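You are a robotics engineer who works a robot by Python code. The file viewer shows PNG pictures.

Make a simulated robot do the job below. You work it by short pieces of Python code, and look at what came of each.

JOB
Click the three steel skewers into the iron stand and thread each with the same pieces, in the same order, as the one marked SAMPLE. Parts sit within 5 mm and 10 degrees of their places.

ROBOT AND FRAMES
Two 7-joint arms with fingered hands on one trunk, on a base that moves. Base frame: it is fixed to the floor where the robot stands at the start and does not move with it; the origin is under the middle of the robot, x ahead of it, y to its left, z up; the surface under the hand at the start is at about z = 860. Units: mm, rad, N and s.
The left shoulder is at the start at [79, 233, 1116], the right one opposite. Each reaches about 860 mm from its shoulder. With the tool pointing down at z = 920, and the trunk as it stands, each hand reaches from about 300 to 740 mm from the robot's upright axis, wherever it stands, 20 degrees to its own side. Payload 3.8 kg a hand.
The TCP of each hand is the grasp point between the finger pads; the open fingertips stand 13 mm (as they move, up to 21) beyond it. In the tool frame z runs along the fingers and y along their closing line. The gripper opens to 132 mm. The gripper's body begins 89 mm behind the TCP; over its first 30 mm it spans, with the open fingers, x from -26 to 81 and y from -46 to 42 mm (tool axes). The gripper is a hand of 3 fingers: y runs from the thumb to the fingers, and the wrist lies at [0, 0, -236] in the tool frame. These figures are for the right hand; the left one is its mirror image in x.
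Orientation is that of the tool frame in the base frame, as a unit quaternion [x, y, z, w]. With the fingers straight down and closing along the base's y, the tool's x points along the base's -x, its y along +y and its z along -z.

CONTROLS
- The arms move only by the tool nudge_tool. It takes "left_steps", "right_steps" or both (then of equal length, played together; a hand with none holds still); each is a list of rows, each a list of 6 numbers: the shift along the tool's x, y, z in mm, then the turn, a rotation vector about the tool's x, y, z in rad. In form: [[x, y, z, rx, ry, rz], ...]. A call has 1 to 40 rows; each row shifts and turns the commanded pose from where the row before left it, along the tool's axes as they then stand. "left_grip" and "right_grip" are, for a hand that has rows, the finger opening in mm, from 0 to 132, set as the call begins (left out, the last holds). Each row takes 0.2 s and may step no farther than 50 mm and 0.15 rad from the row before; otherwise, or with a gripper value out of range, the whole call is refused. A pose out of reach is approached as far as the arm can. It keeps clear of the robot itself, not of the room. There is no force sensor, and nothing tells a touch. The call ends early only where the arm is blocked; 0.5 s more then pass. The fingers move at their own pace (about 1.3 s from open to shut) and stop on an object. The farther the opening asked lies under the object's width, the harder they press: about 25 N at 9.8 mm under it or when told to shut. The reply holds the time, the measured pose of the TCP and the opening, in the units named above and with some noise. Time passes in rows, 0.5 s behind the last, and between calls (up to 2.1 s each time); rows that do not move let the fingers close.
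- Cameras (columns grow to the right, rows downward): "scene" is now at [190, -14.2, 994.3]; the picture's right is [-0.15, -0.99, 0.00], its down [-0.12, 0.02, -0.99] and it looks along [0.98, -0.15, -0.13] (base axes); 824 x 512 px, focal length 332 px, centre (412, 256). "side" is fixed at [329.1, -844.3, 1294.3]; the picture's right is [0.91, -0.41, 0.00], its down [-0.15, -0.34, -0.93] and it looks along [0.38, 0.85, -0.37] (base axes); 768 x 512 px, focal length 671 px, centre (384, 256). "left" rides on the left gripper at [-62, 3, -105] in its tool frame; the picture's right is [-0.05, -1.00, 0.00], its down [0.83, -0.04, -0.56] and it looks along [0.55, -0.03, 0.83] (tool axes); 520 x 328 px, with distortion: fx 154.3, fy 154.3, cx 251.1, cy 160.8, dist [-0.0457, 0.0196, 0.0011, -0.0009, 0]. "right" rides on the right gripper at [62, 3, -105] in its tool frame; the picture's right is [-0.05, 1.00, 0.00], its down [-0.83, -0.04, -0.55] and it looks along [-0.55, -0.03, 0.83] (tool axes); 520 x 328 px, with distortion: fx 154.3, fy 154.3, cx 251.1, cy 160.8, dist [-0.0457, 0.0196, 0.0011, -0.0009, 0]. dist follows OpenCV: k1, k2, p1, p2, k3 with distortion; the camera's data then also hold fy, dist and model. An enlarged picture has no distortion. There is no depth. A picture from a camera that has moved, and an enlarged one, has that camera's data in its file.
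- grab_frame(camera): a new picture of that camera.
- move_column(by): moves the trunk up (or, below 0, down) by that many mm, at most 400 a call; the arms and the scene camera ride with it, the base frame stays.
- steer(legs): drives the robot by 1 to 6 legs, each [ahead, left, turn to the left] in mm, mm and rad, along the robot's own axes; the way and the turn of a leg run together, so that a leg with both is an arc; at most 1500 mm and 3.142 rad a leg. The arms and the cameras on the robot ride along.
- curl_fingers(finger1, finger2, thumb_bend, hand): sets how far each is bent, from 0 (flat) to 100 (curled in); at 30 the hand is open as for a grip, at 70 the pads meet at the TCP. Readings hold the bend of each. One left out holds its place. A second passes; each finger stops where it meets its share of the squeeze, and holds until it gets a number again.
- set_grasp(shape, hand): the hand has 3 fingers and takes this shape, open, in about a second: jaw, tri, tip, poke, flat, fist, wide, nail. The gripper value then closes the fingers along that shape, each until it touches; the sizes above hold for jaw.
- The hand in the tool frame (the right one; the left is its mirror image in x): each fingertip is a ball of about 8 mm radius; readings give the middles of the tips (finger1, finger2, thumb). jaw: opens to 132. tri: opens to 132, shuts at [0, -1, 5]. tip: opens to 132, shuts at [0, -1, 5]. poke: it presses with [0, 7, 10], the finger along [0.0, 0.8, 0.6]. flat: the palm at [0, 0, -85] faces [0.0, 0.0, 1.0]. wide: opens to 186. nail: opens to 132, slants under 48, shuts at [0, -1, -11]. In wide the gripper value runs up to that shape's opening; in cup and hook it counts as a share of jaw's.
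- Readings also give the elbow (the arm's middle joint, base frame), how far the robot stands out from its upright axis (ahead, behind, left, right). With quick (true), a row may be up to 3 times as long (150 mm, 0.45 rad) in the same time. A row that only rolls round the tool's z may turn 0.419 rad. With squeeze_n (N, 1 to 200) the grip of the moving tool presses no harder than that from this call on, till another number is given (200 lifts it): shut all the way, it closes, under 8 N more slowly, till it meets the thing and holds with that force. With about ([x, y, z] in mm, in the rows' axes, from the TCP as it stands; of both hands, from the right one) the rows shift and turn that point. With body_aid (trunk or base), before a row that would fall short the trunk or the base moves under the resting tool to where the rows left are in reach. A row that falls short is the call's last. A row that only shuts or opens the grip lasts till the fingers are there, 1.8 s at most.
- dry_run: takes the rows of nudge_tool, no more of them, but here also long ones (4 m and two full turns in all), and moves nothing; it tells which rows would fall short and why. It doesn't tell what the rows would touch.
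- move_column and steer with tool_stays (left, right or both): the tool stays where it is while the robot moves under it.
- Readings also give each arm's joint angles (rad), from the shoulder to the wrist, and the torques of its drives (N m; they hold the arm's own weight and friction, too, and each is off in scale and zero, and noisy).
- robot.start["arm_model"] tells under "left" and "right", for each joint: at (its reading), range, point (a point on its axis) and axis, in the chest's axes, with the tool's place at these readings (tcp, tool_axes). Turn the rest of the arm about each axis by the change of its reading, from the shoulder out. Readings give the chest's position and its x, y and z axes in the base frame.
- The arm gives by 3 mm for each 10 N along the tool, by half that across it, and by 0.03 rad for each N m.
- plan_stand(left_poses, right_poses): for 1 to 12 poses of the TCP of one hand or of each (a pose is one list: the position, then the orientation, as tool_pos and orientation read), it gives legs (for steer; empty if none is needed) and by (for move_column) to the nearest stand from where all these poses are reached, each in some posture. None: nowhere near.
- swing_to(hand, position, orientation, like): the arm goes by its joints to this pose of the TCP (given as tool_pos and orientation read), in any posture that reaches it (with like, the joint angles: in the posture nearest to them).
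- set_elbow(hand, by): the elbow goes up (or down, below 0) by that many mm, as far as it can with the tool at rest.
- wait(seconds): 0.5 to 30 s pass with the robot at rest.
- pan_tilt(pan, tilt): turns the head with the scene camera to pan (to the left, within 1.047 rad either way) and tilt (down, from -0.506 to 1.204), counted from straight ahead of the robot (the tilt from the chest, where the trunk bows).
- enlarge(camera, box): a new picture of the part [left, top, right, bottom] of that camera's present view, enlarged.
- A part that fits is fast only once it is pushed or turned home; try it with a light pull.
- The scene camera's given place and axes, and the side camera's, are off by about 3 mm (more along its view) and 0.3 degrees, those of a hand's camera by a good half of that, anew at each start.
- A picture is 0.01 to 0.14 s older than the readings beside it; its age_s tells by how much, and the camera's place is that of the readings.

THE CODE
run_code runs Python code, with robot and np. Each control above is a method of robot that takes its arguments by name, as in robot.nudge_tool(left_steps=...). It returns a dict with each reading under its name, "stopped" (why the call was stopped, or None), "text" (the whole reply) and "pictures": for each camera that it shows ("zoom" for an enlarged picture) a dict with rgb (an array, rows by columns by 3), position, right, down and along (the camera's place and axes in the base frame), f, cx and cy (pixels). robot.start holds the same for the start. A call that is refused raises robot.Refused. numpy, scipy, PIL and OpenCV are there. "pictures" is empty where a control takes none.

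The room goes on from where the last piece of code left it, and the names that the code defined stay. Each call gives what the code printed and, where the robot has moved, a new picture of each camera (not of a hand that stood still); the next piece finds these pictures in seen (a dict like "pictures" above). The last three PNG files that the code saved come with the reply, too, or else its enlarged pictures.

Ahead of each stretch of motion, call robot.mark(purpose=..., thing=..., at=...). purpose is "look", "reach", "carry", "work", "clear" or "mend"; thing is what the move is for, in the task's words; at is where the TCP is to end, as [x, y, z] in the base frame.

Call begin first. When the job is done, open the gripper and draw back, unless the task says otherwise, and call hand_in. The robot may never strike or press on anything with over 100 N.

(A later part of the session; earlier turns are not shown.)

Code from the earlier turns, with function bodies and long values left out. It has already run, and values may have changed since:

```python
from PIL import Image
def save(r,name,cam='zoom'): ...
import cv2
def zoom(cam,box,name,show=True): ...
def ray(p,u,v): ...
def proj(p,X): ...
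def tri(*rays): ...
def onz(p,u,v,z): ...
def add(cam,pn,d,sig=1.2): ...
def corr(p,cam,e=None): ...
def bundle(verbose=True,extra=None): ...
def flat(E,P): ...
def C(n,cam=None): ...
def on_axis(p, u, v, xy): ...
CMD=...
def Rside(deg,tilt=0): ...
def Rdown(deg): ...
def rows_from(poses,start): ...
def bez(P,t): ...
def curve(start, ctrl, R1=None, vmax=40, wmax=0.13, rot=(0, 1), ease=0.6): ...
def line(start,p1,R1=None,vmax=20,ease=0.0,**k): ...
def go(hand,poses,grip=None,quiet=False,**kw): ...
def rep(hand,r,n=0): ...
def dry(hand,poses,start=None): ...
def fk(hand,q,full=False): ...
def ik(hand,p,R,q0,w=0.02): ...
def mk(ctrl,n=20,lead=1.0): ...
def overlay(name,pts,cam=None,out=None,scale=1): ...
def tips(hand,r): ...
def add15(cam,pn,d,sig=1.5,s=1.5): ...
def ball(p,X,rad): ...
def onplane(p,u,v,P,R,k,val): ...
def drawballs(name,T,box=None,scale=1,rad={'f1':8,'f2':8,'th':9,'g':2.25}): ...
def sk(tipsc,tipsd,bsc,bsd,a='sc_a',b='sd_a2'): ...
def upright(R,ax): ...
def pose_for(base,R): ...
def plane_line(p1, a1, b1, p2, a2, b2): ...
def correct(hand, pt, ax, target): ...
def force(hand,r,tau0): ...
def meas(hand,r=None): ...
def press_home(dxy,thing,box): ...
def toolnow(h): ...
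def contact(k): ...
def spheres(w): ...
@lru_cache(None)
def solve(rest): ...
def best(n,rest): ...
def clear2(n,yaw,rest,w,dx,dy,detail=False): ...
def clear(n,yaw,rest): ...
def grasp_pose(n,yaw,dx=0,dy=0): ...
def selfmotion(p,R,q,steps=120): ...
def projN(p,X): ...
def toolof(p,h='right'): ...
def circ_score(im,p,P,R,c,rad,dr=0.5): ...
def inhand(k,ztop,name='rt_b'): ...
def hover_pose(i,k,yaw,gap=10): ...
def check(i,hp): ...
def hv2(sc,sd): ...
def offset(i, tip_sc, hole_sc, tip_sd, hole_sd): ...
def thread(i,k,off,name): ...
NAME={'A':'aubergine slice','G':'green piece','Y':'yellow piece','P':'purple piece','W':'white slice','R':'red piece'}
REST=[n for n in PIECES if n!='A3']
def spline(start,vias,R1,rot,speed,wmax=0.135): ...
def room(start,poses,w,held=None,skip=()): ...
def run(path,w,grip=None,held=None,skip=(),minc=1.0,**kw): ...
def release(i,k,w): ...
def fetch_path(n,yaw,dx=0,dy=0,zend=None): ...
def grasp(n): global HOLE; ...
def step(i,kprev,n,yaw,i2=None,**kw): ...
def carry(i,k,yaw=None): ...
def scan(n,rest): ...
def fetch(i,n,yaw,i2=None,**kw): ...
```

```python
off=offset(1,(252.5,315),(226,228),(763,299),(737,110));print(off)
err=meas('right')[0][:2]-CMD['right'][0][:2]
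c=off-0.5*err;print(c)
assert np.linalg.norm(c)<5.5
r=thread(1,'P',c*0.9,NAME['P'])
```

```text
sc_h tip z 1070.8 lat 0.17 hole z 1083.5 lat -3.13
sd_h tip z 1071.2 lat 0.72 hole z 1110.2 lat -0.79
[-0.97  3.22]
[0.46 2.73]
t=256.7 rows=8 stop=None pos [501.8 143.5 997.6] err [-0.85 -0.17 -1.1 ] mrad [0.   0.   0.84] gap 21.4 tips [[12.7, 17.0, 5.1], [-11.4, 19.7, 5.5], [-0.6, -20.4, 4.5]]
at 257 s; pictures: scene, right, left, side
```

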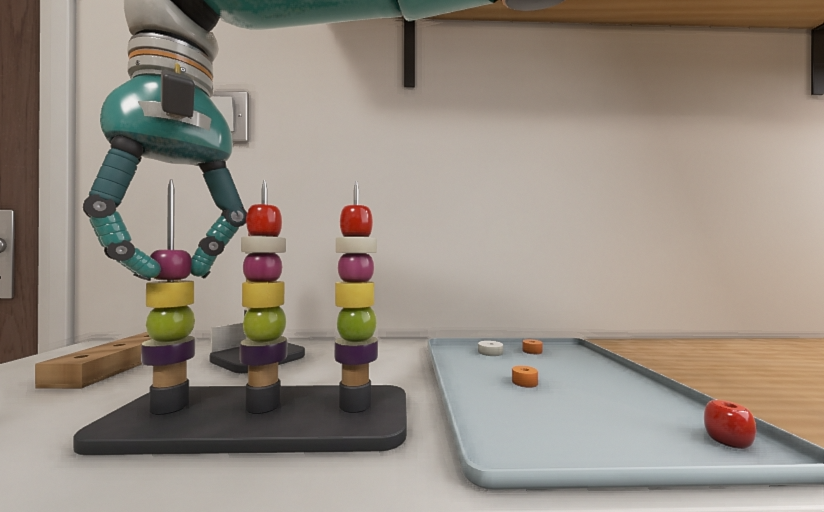

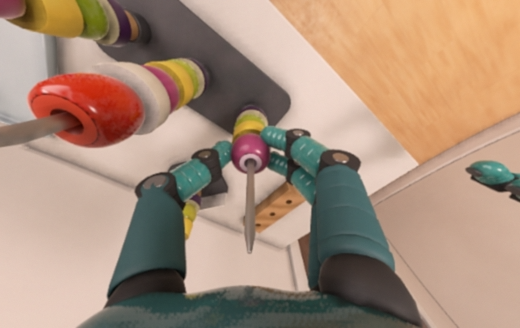

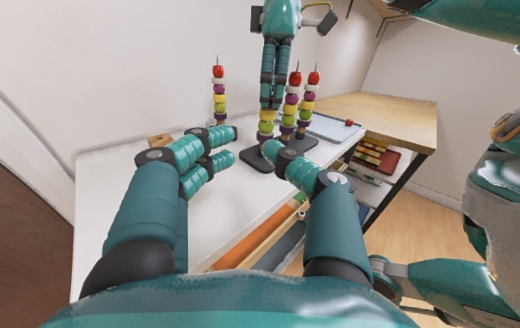

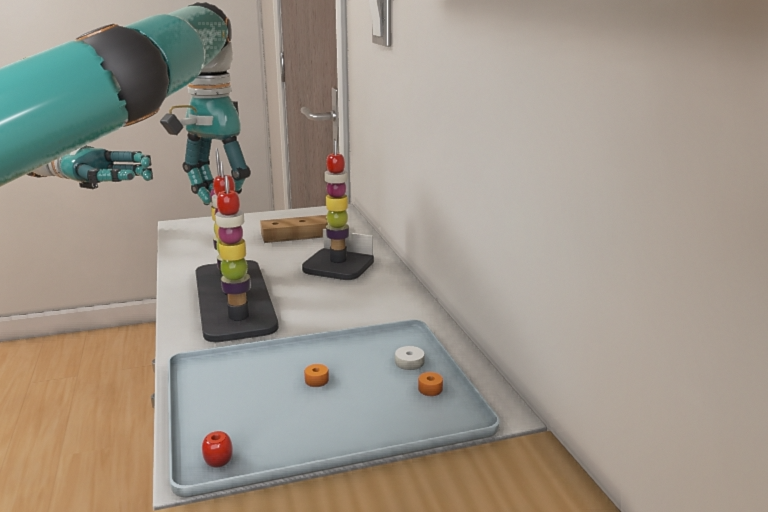

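```python
print(scan('W3',REST))
assert clear('W3',30,REST)>3.5
step(1,'P','W3',30)
```

```text
[(-60, 3.8), (-55, 4.6), (-50, 5.7), (-45, 7.0), (-40, 8.5), (-35, 10.2), (-30, 12.2), (-25, 10.6), (-20, 8.8), (-15, 7.5), (-10, 6.7), (-5, 6.4), (0, 6.6), (5, 7.3), (10, 8.5), (15, 10.1), (20, 12.1), (25, 14.5), (30, 14.3), (35, 12.2), (40, 10.3), (45, 8.5), (50, 7.0), (55, 5.6), (60, 4.5), (65, 3.5), (105, 4.4), (110, 5.5), (115, 6.9), (120, 8.4)]
t=257.9 rows=1 stop=None pos [501.5 142.8 998. ] err [-1.15 -0.87 -0.7 ] mrad [0.   0.   0.84] gap 42.1 tips [[12.1, 29.2, 5.2], [-12.5, 29.1, 4.8], [-0.1, -30.1, 3.8]]
room (14.8, 'rod1', [503.0, 140.0, 1074.0]) | every row is in reach
t=262.0 rows=18 stop=None pos [ 652.8 -204.2  878.4] err [2.46 0.3  0.9 ] mrad [1.93 0.52 2.24] gap 42.6 tips [[12.1, 29.2, 5.2], [-12.0, 28.7, 5.4], [-0.1, -30.1, 3.8]]
t=262.7 rows=1 stop=None pos [ 653.6 -204.2  878.9] err [3.26 0.3  1.4 ] mrad [0.   0.   0.31] gap 27.9 tips [[12.3, 23.3, 5.2], [-12.2, 22.9, 4.9], [0.5, -23.1, 5.3]]
hole in tool 0.42 3.6 2.9 score 19.8
expected gap 29.6
room (8.0, 'rod1', [507.0, 147.0, 1096.0]) | every row is in reach
t=266.3 rows=17 stop=None pos [ 505.2  146.6 1096.5] err [-2.24 -0.44  0.15] mrad [-1.92 -0.55  2.76] gap 26.6 tips [[12.3, 23.3, 5.2], [-11.7, 19.7, 4.9], [0.5, -21.6, 4.2]]
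hole in tool 0.42 4.72 2.9 score 13.0
predicted offset [-2.83  0.49] [2.489, 0.15, -1.368, 0.597, 1.95, -1.822, -1.1]
room going down (27.3, 'stack2', [507.0, 147.0, 1023.0])
at 266 s; pictures: scene, right, left, side, inh.png, hov.png
```

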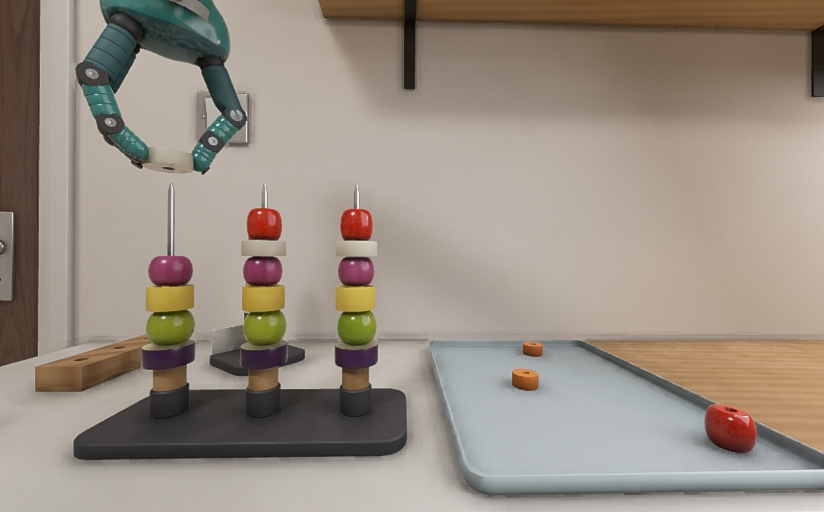

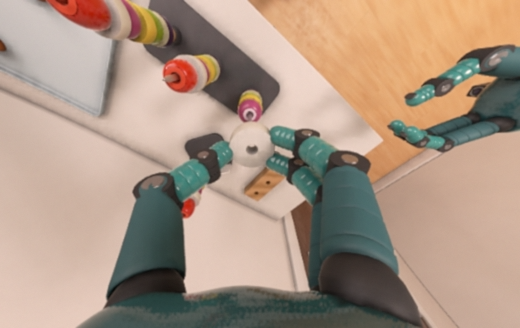

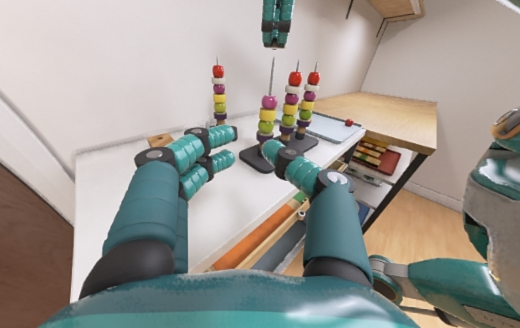

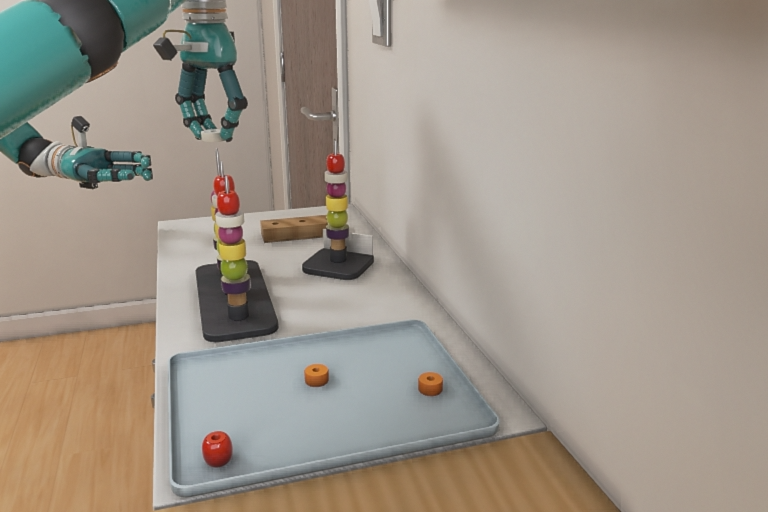

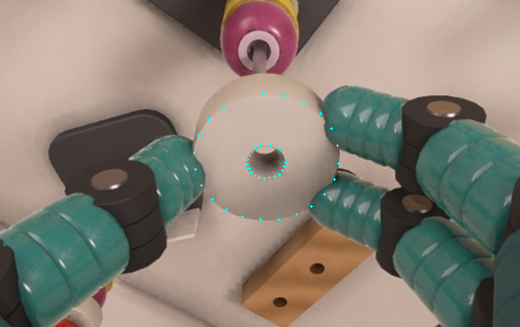

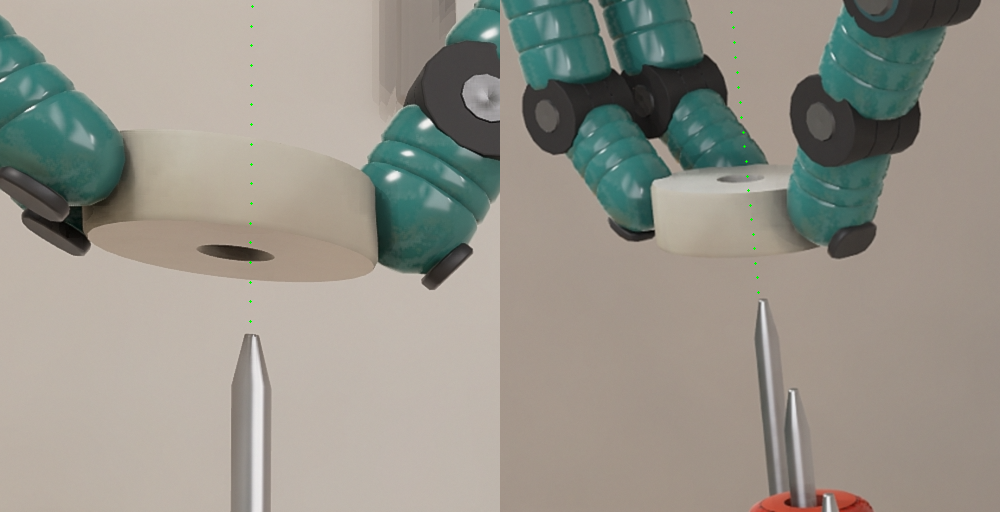

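```python
off=offset(1,(252,335),(235,253),(763,299),(740,178));print(off)
err=meas('right')[0][:2]-CMD['right'][0][:2]
c=off-0.5*err;print(c)
assert np.linalg.norm(c)<4
r=thread(1,'W',c*0.8,NAME['W'])
print(scan('R3',REST))
for yaw in range(-90,91,5): print(yaw,clear2('R3',yaw,[],35,0,0,True),end='; ')
```

```text
sc_h tip z 1070.6 lat 0.21 hole z 1082.8 lat -1.93
sd_h tip z 1071.2 lat 0.72 hole z 1096.3 lat -1.51
[-2.03  1.36]
[-0.91  1.58]
t=268.0 rows=6 stop=None pos [ 507.5  147.4 1024.3] err [-0.66  1.62  1.3 ] mrad [-1.92 -0.55  2.76] gap 25.7 tips [[12.3, 23.3, 5.2], [-11.7, 19.7, 4.9], [0.5, -21.6, 4.2]]
[(-90, 4.5), (-85, 4.9), (-80, 5.5), (-75, 6.3), (-70, 7.3), (-65, 8.4), (-60, 9.8), (-55, 11.3), (-50, 9.7), (-45, 8.1), (-40, 6.8), (-35, 5.6), (-30, 4.6), (-25, 3.9), (10, 3.8), (15, 4.6), (20, 5.5), (25, 6.7), (30, 8.0), (35, 7.7), (40, 7.0), (45, 6.4), (50, 6.0), (55, 5.7), (60, 5.7), (65, 5.8), (70, 6.1), (75, 6.6), (80, 7.3), (85, 7.3), (90, 6.7), (95, 6.2), (100, 5.8), (105, 5.7), (110, 5.7), (115, 5.9), (120, 6.3)]
-90 {'rim': 4.5}; -85 {'rim': 4.9}; -80 {'rim': 5.5}; -75 {'rim': 6.3}; -70 {'rim': 7.3}; -65 {'rim': 8.4}; -60 {'rim': 9.8}; -55 {}; -50 {'rim': 9.7}; -45 {'rim': 8.1}; -40 {'rim': 6.8}; -35 {'rim': 5.6}; -30 {'rim': 4.6}; -25 {'rim': 3.9}; -20 {'rim': 3.3}; -15 {'rim': 2.9}; -10 {'rim': 2.7}; -5 {'rim': 2.7}; 0 {'rim': 2.8}; 5 {'rim': 3.2}; 10 {'rim': 3.8}; 15 {'rim': 4.6}; 20 {'rim': 5.5}; 25 {'rim': 6.7}; 30 {'rim': 8.0}; 35 {'rim': 7.7}; 40 {'rim': 7.0}; 45 {'rim': 6.4}; 50 {'rim': 6.0}; 55 {'rim': 5.7}; 60 {'rim': 5.7}; 65 {'rim': 5.8}; 70 {'rim': 6.1}; 75 {'rim': 6.6}; 80 {'rim': 7.3}; 85 {'rim': 7.3}; 90 {'rim': 6.7};
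at 268 s; pictures: scene, right, left, side
```

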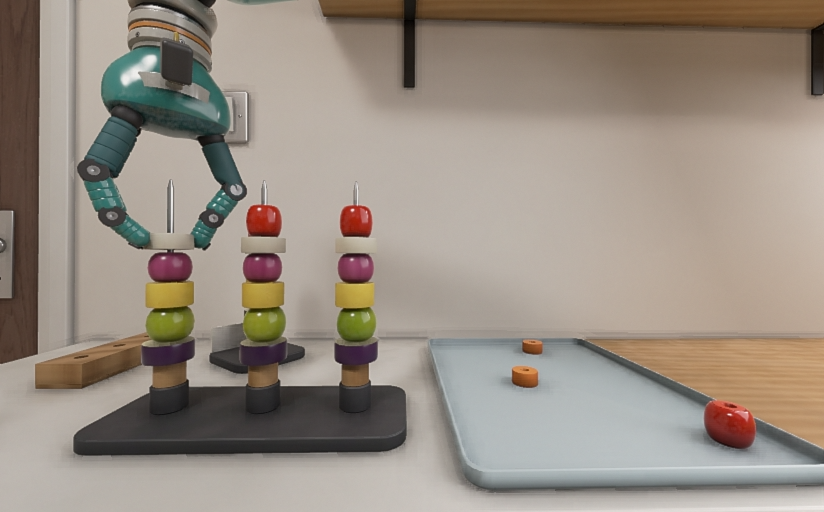

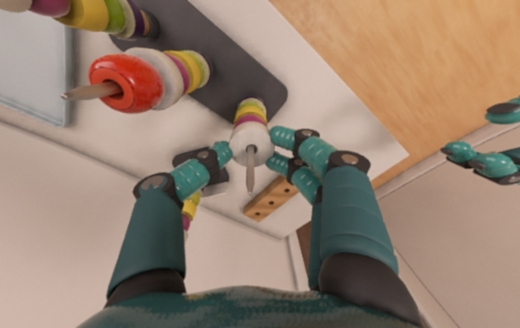

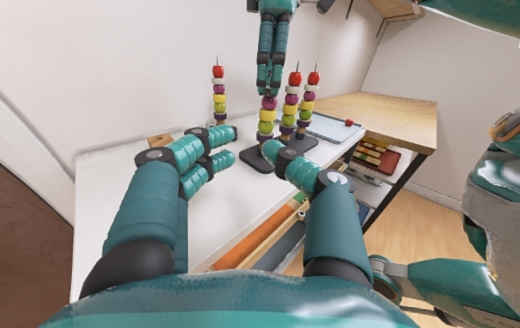

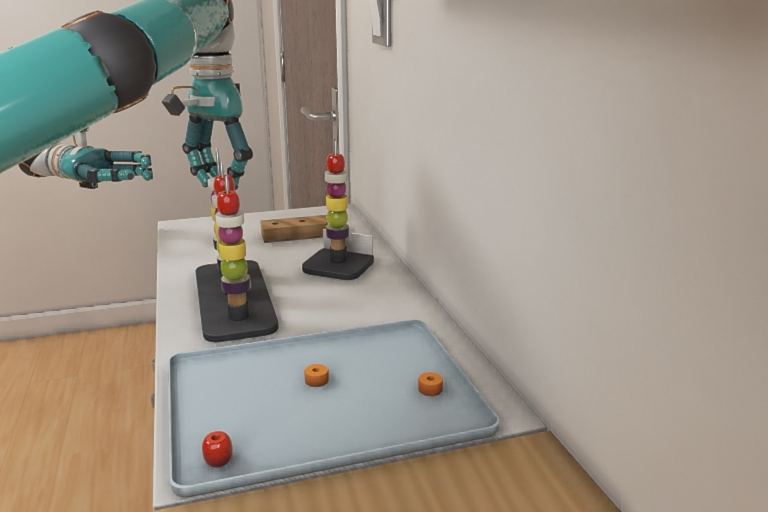

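```python
step(1,'W','R3',32)
```

```text
t=269.1 rows=1 stop=None pos [ 507.3  147.8 1024.2] err [-0.86  2.02  1.2 ] mrad [-1.92 -0.55  2.76] gap 41.0 tips [[11.0, 27.5, 5.0], [-11.7, 27.6, 5.4], [0.4, -29.1, 3.9]]
room (13.0, 'rod1', [508.0, 146.0, 1074.0]) | every row is in reach
t=273.2 rows=18 stop=None pos [ 401.4 -294.1  879.7] err [ 0.8  -0.22 -1.1 ] mrad [-1.92 -0.55  2.76] gap 35.0 tips [[11.6, 26.8, 6.1], [-11.9, 25.8, 6.2], [-0.4, -26.6, 3.7]]
t=274.3 rows=1 stop=None pos [ 401.4 -294.3  880.2] err [ 0.8  -0.42 -0.6 ] mrad [-1.92 -0.55  2.76] gap 19.9 tips [[11.9, 17.1, 5.2], [-11.7, 18.6, 5.3], [-0.1, -20.3, 3.5]]
hole in tool -0.98 3.18 -10.8 score 7.7
expected gap 21.4
room (10.8, 'rod1', [506.0, 147.0, 1098.0]) | every row is in reach
t=278.3 rows=18 stop=None pos [ 505.1  146.7 1098. ] err [-0.93  0.04  0.35] mrad [-1.92 -0.55  2.76] gap 19.6 tips [[12.3, 16.1, 5.8], [-11.9, 16.6, 5.0], [0.4, -17.9, 2.4]]
hole in tool -1.82 4.44 -10.8 score 7.9
predicted offset [-0.89  1.57] [2.501, 0.148, -1.377, 0.586, 1.96, -1.826, -1.105]
room going down (28.9, 'stack2', [506.0, 147.0, 1037.0])
at 278 s; pictures: scene, right, left, side, inh.png, hov.png
```

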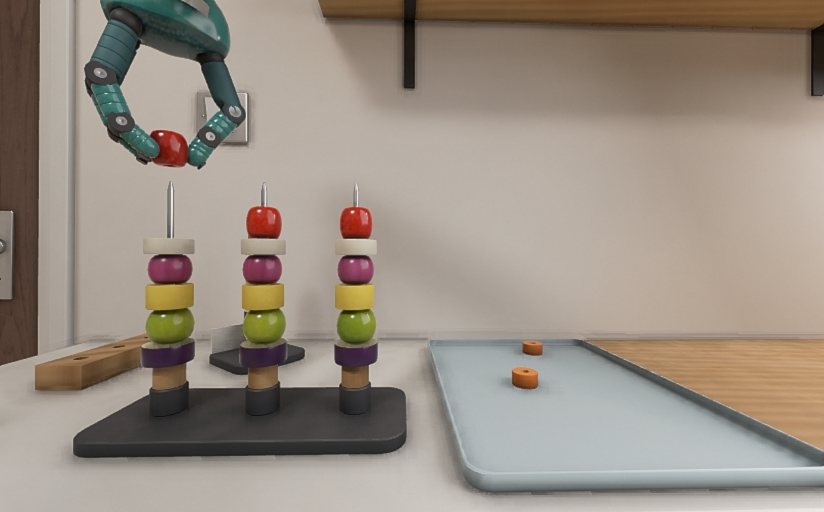

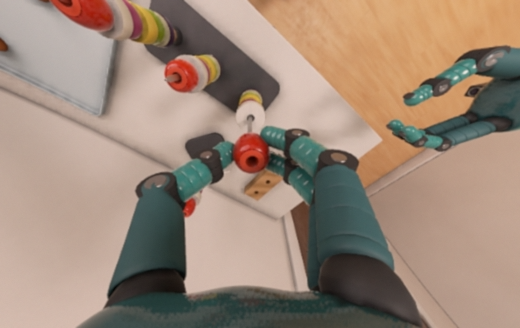

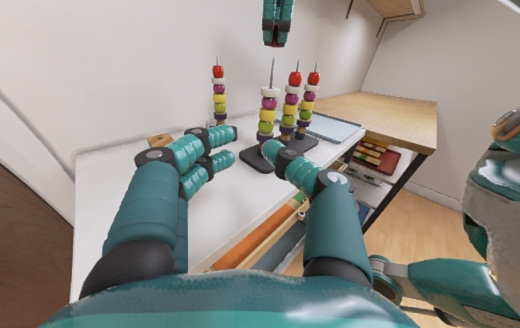

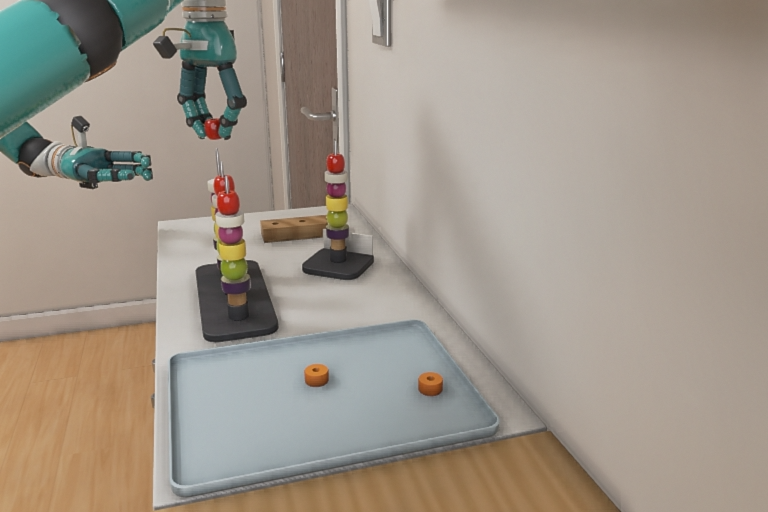

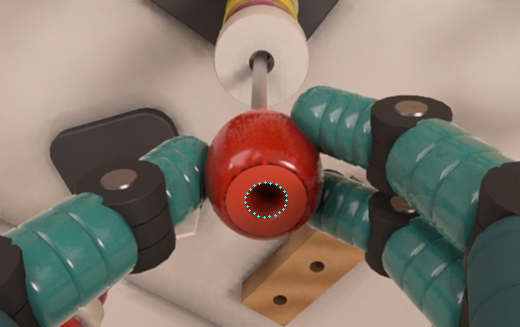

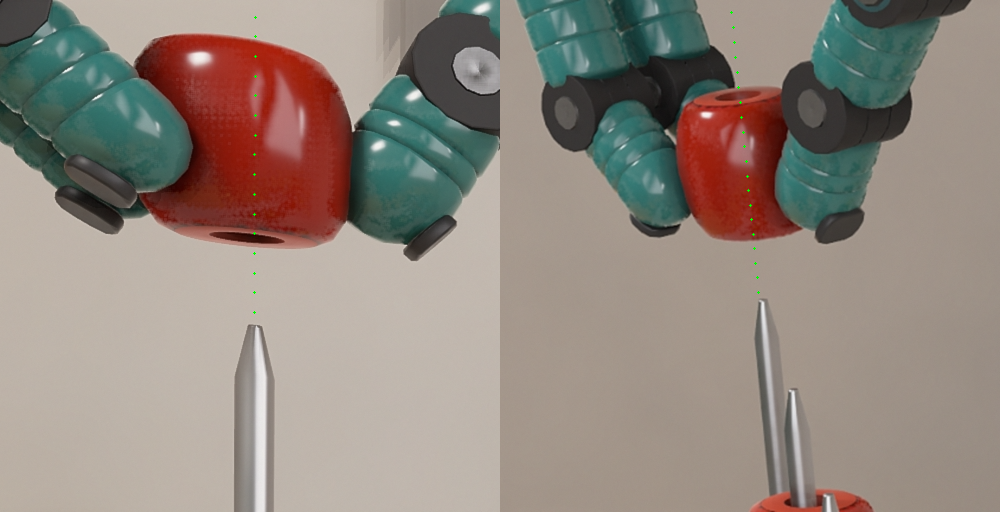

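```python
off=offset(1,(255,325),(247,237),(763,299),(738.5,96.5));print(off)
r=thread(1,'R',off*0.6,NAME['R'])
```

```text
sc_h tip z 1070.8 lat 0.11 hole z 1084.0 lat -0.93
sd_h tip z 1071.2 lat 0.72 hole z 1112.9 lat -0.24
[-0.85  0.73]
t=279.8 rows=5 stop=None pos [ 505.5  146.2 1039. ] err [-1.03 -0.02  1.7 ] mrad [-1.92 -0.55  2.76] gap 19.6 tips [[12.0, 16.0, 4.5], [-11.9, 16.6, 5.0], [-0.2, -18.4, 3.5]]
at 280 s; pictures: scene, right, left, side
```

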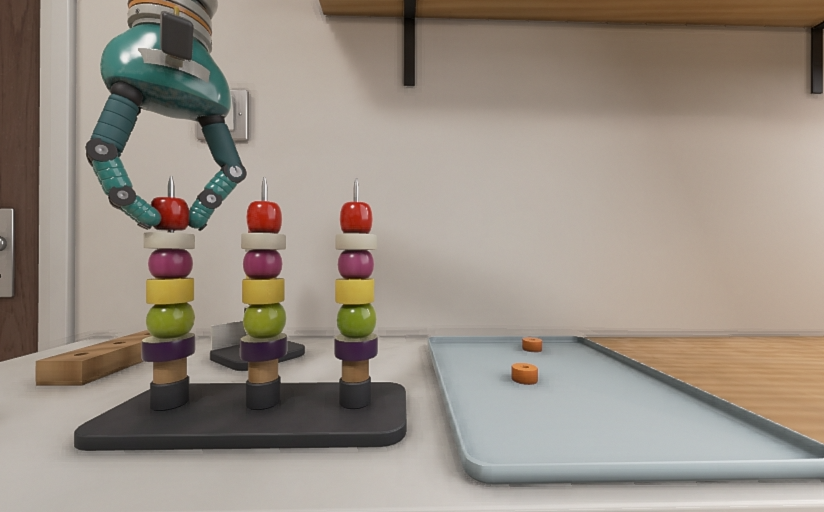

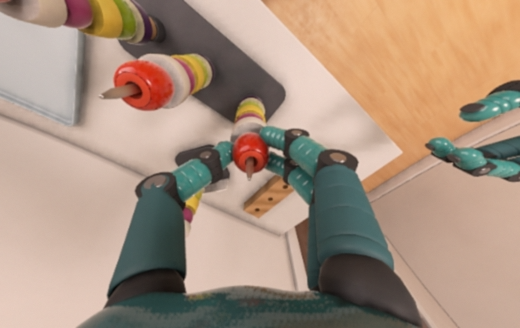

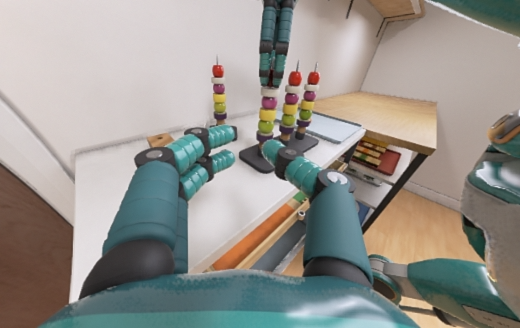

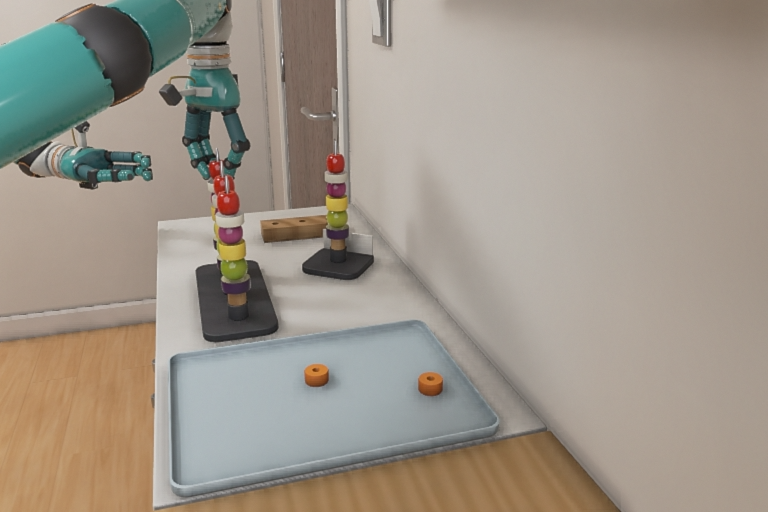

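```python
p,R=CMD['right']
v=[np.r_[p[:2],1085],np.r_[p[:2]+[-4,-18],1105],np.array([455,-20,1108]),np.array([410,-200,1090])]
path=spline(CMD['right'],v,Rdown(15),(1,4),(22,46,12))
print(len(path),room(CMD['right'],path,45,None,('stack1',)),dry('right',path)['text'][:100])
assert 'every row' in dry('right',path)['text']
release(1,'R',45)
robot.mark(purpose='clear',thing='threaded skewers',at=[410.,-200.,1090.])
r=run(path,45,skip=('stack1',))
zoom('scene',[110,160,430,440],'fin_sc')
zoom('side',[160,130,400,350],'fin_sd')
zoom('left',[190,45,340,175],'fin_l')
```

```text
12 (18.6, 'rod1', [506.0, 144.0, 1074.0]) every row is in reach
right fingertips at the last pose, as now bent (base frame): [[394.0, -187.0, 
t=281.0 rows=1 stop=None pos [ 505.5  146.6 1039.3] err [-1.03  0.38  2.  ] mrad [-1.92 -0.55  2.76] gap 44.5 tips [[12.4, 29.2, 5.0], [-12.0, 29.9, 5.0], [-0.5, -31.7, 4.2]]
room (18.6, 'rod1', [506.0, 144.0, 1074.0]) | every row is in reach
t=283.9 rows=12 stop=None pos [ 409.4 -199.6 1090.6] err [-0.6  0.4  0.6] mrad [1.98 0.26 8.99] gap 44.8 tips [[12.4, 29.2, 5.0], [-12.0, 29.9, 5.0], [-0.5, -31.7, 4.2]]
at 284 s; pictures: scene, right, left, side, fin_sc.png, fin_sd.png, fin_l.png
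```

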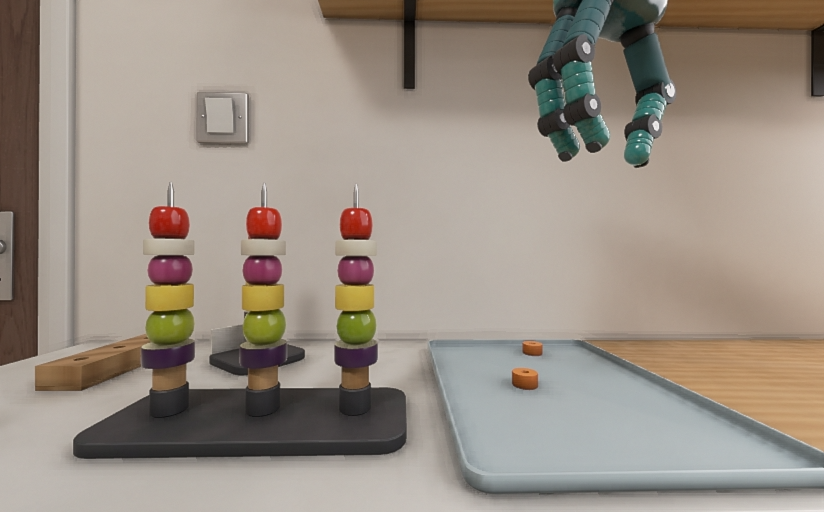

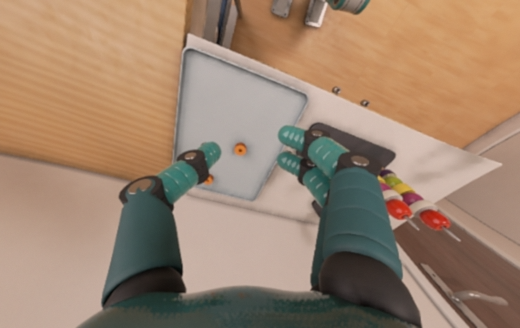

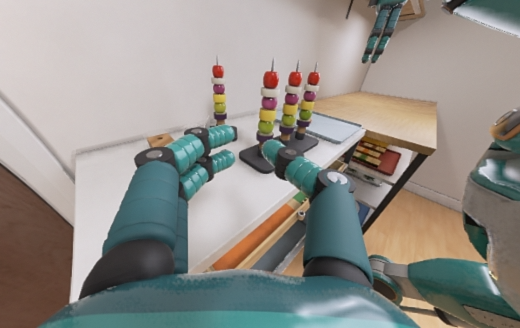

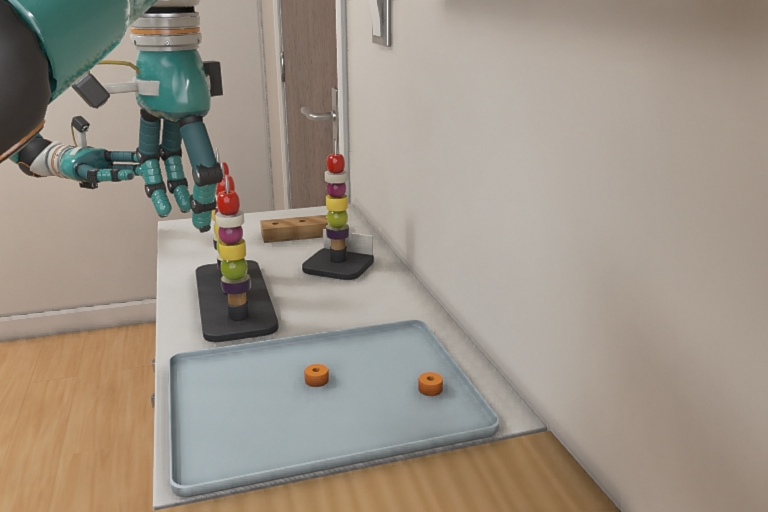

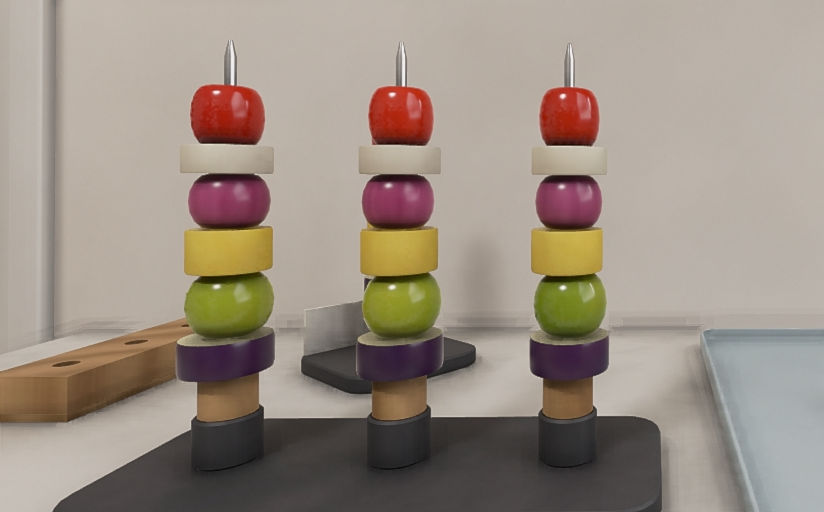

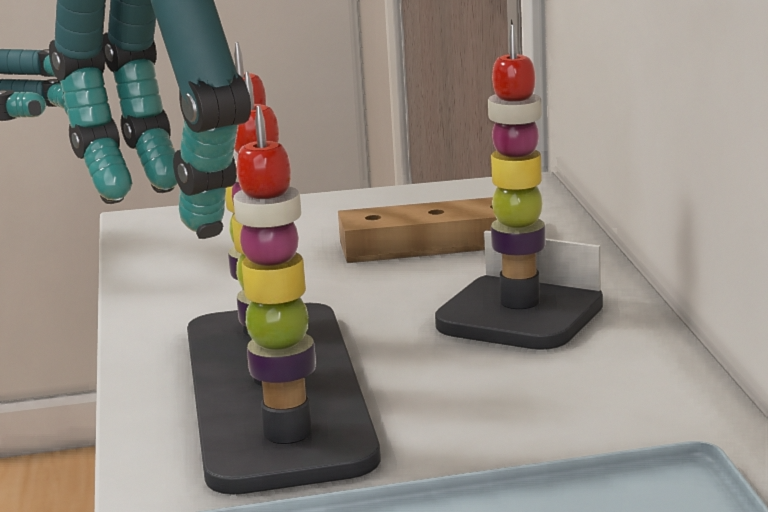

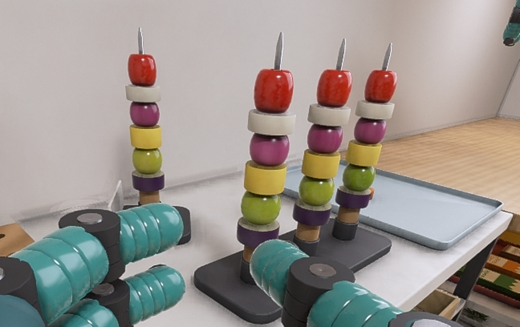

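```python
a=robot.start['pictures']['side']['rgb'];b=seen['side']['rgb']
bl=(0.5*a+0.5*b).astype(np.uint8)
Image.fromarray(np.hstack([cv2.resize(x[110:512,130:530],None,fx=1.5,fy=1.5) for x in (a,bl)])).save('cmp.png')
zoom('scene',[140,345,390,430],'collars')
```

```text
at 284 s; pictures: cmp.png, collars.png
```

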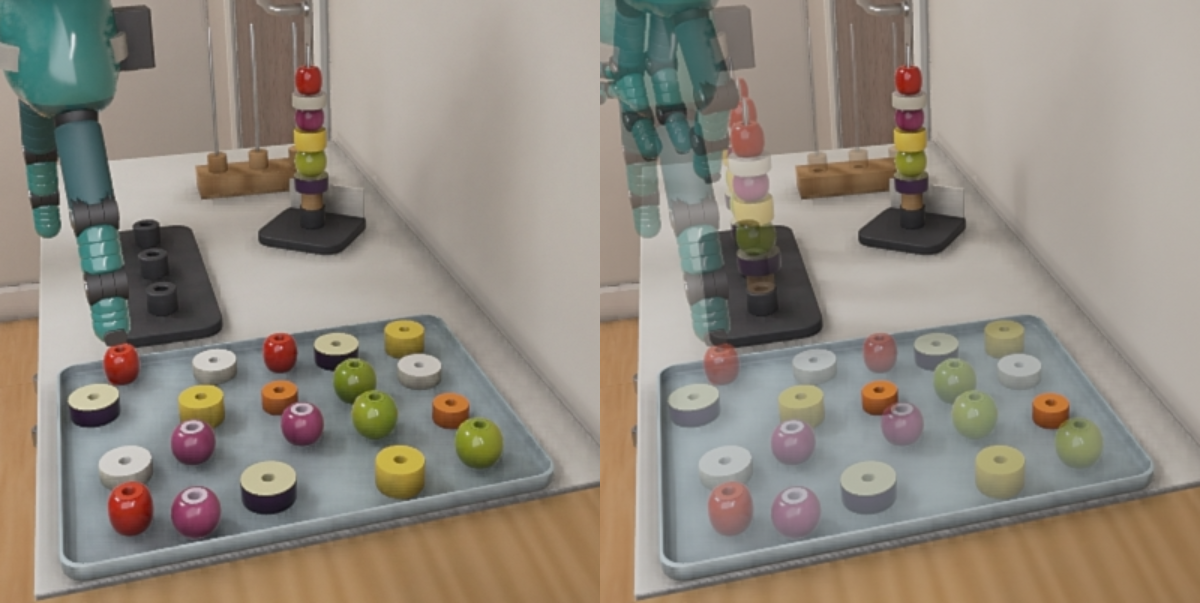

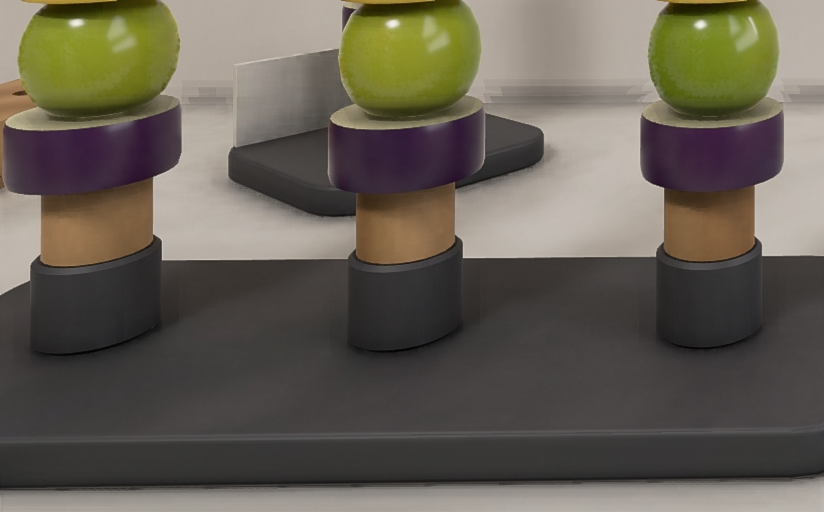

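Request:
hand_in()

```text
Handed in.
```

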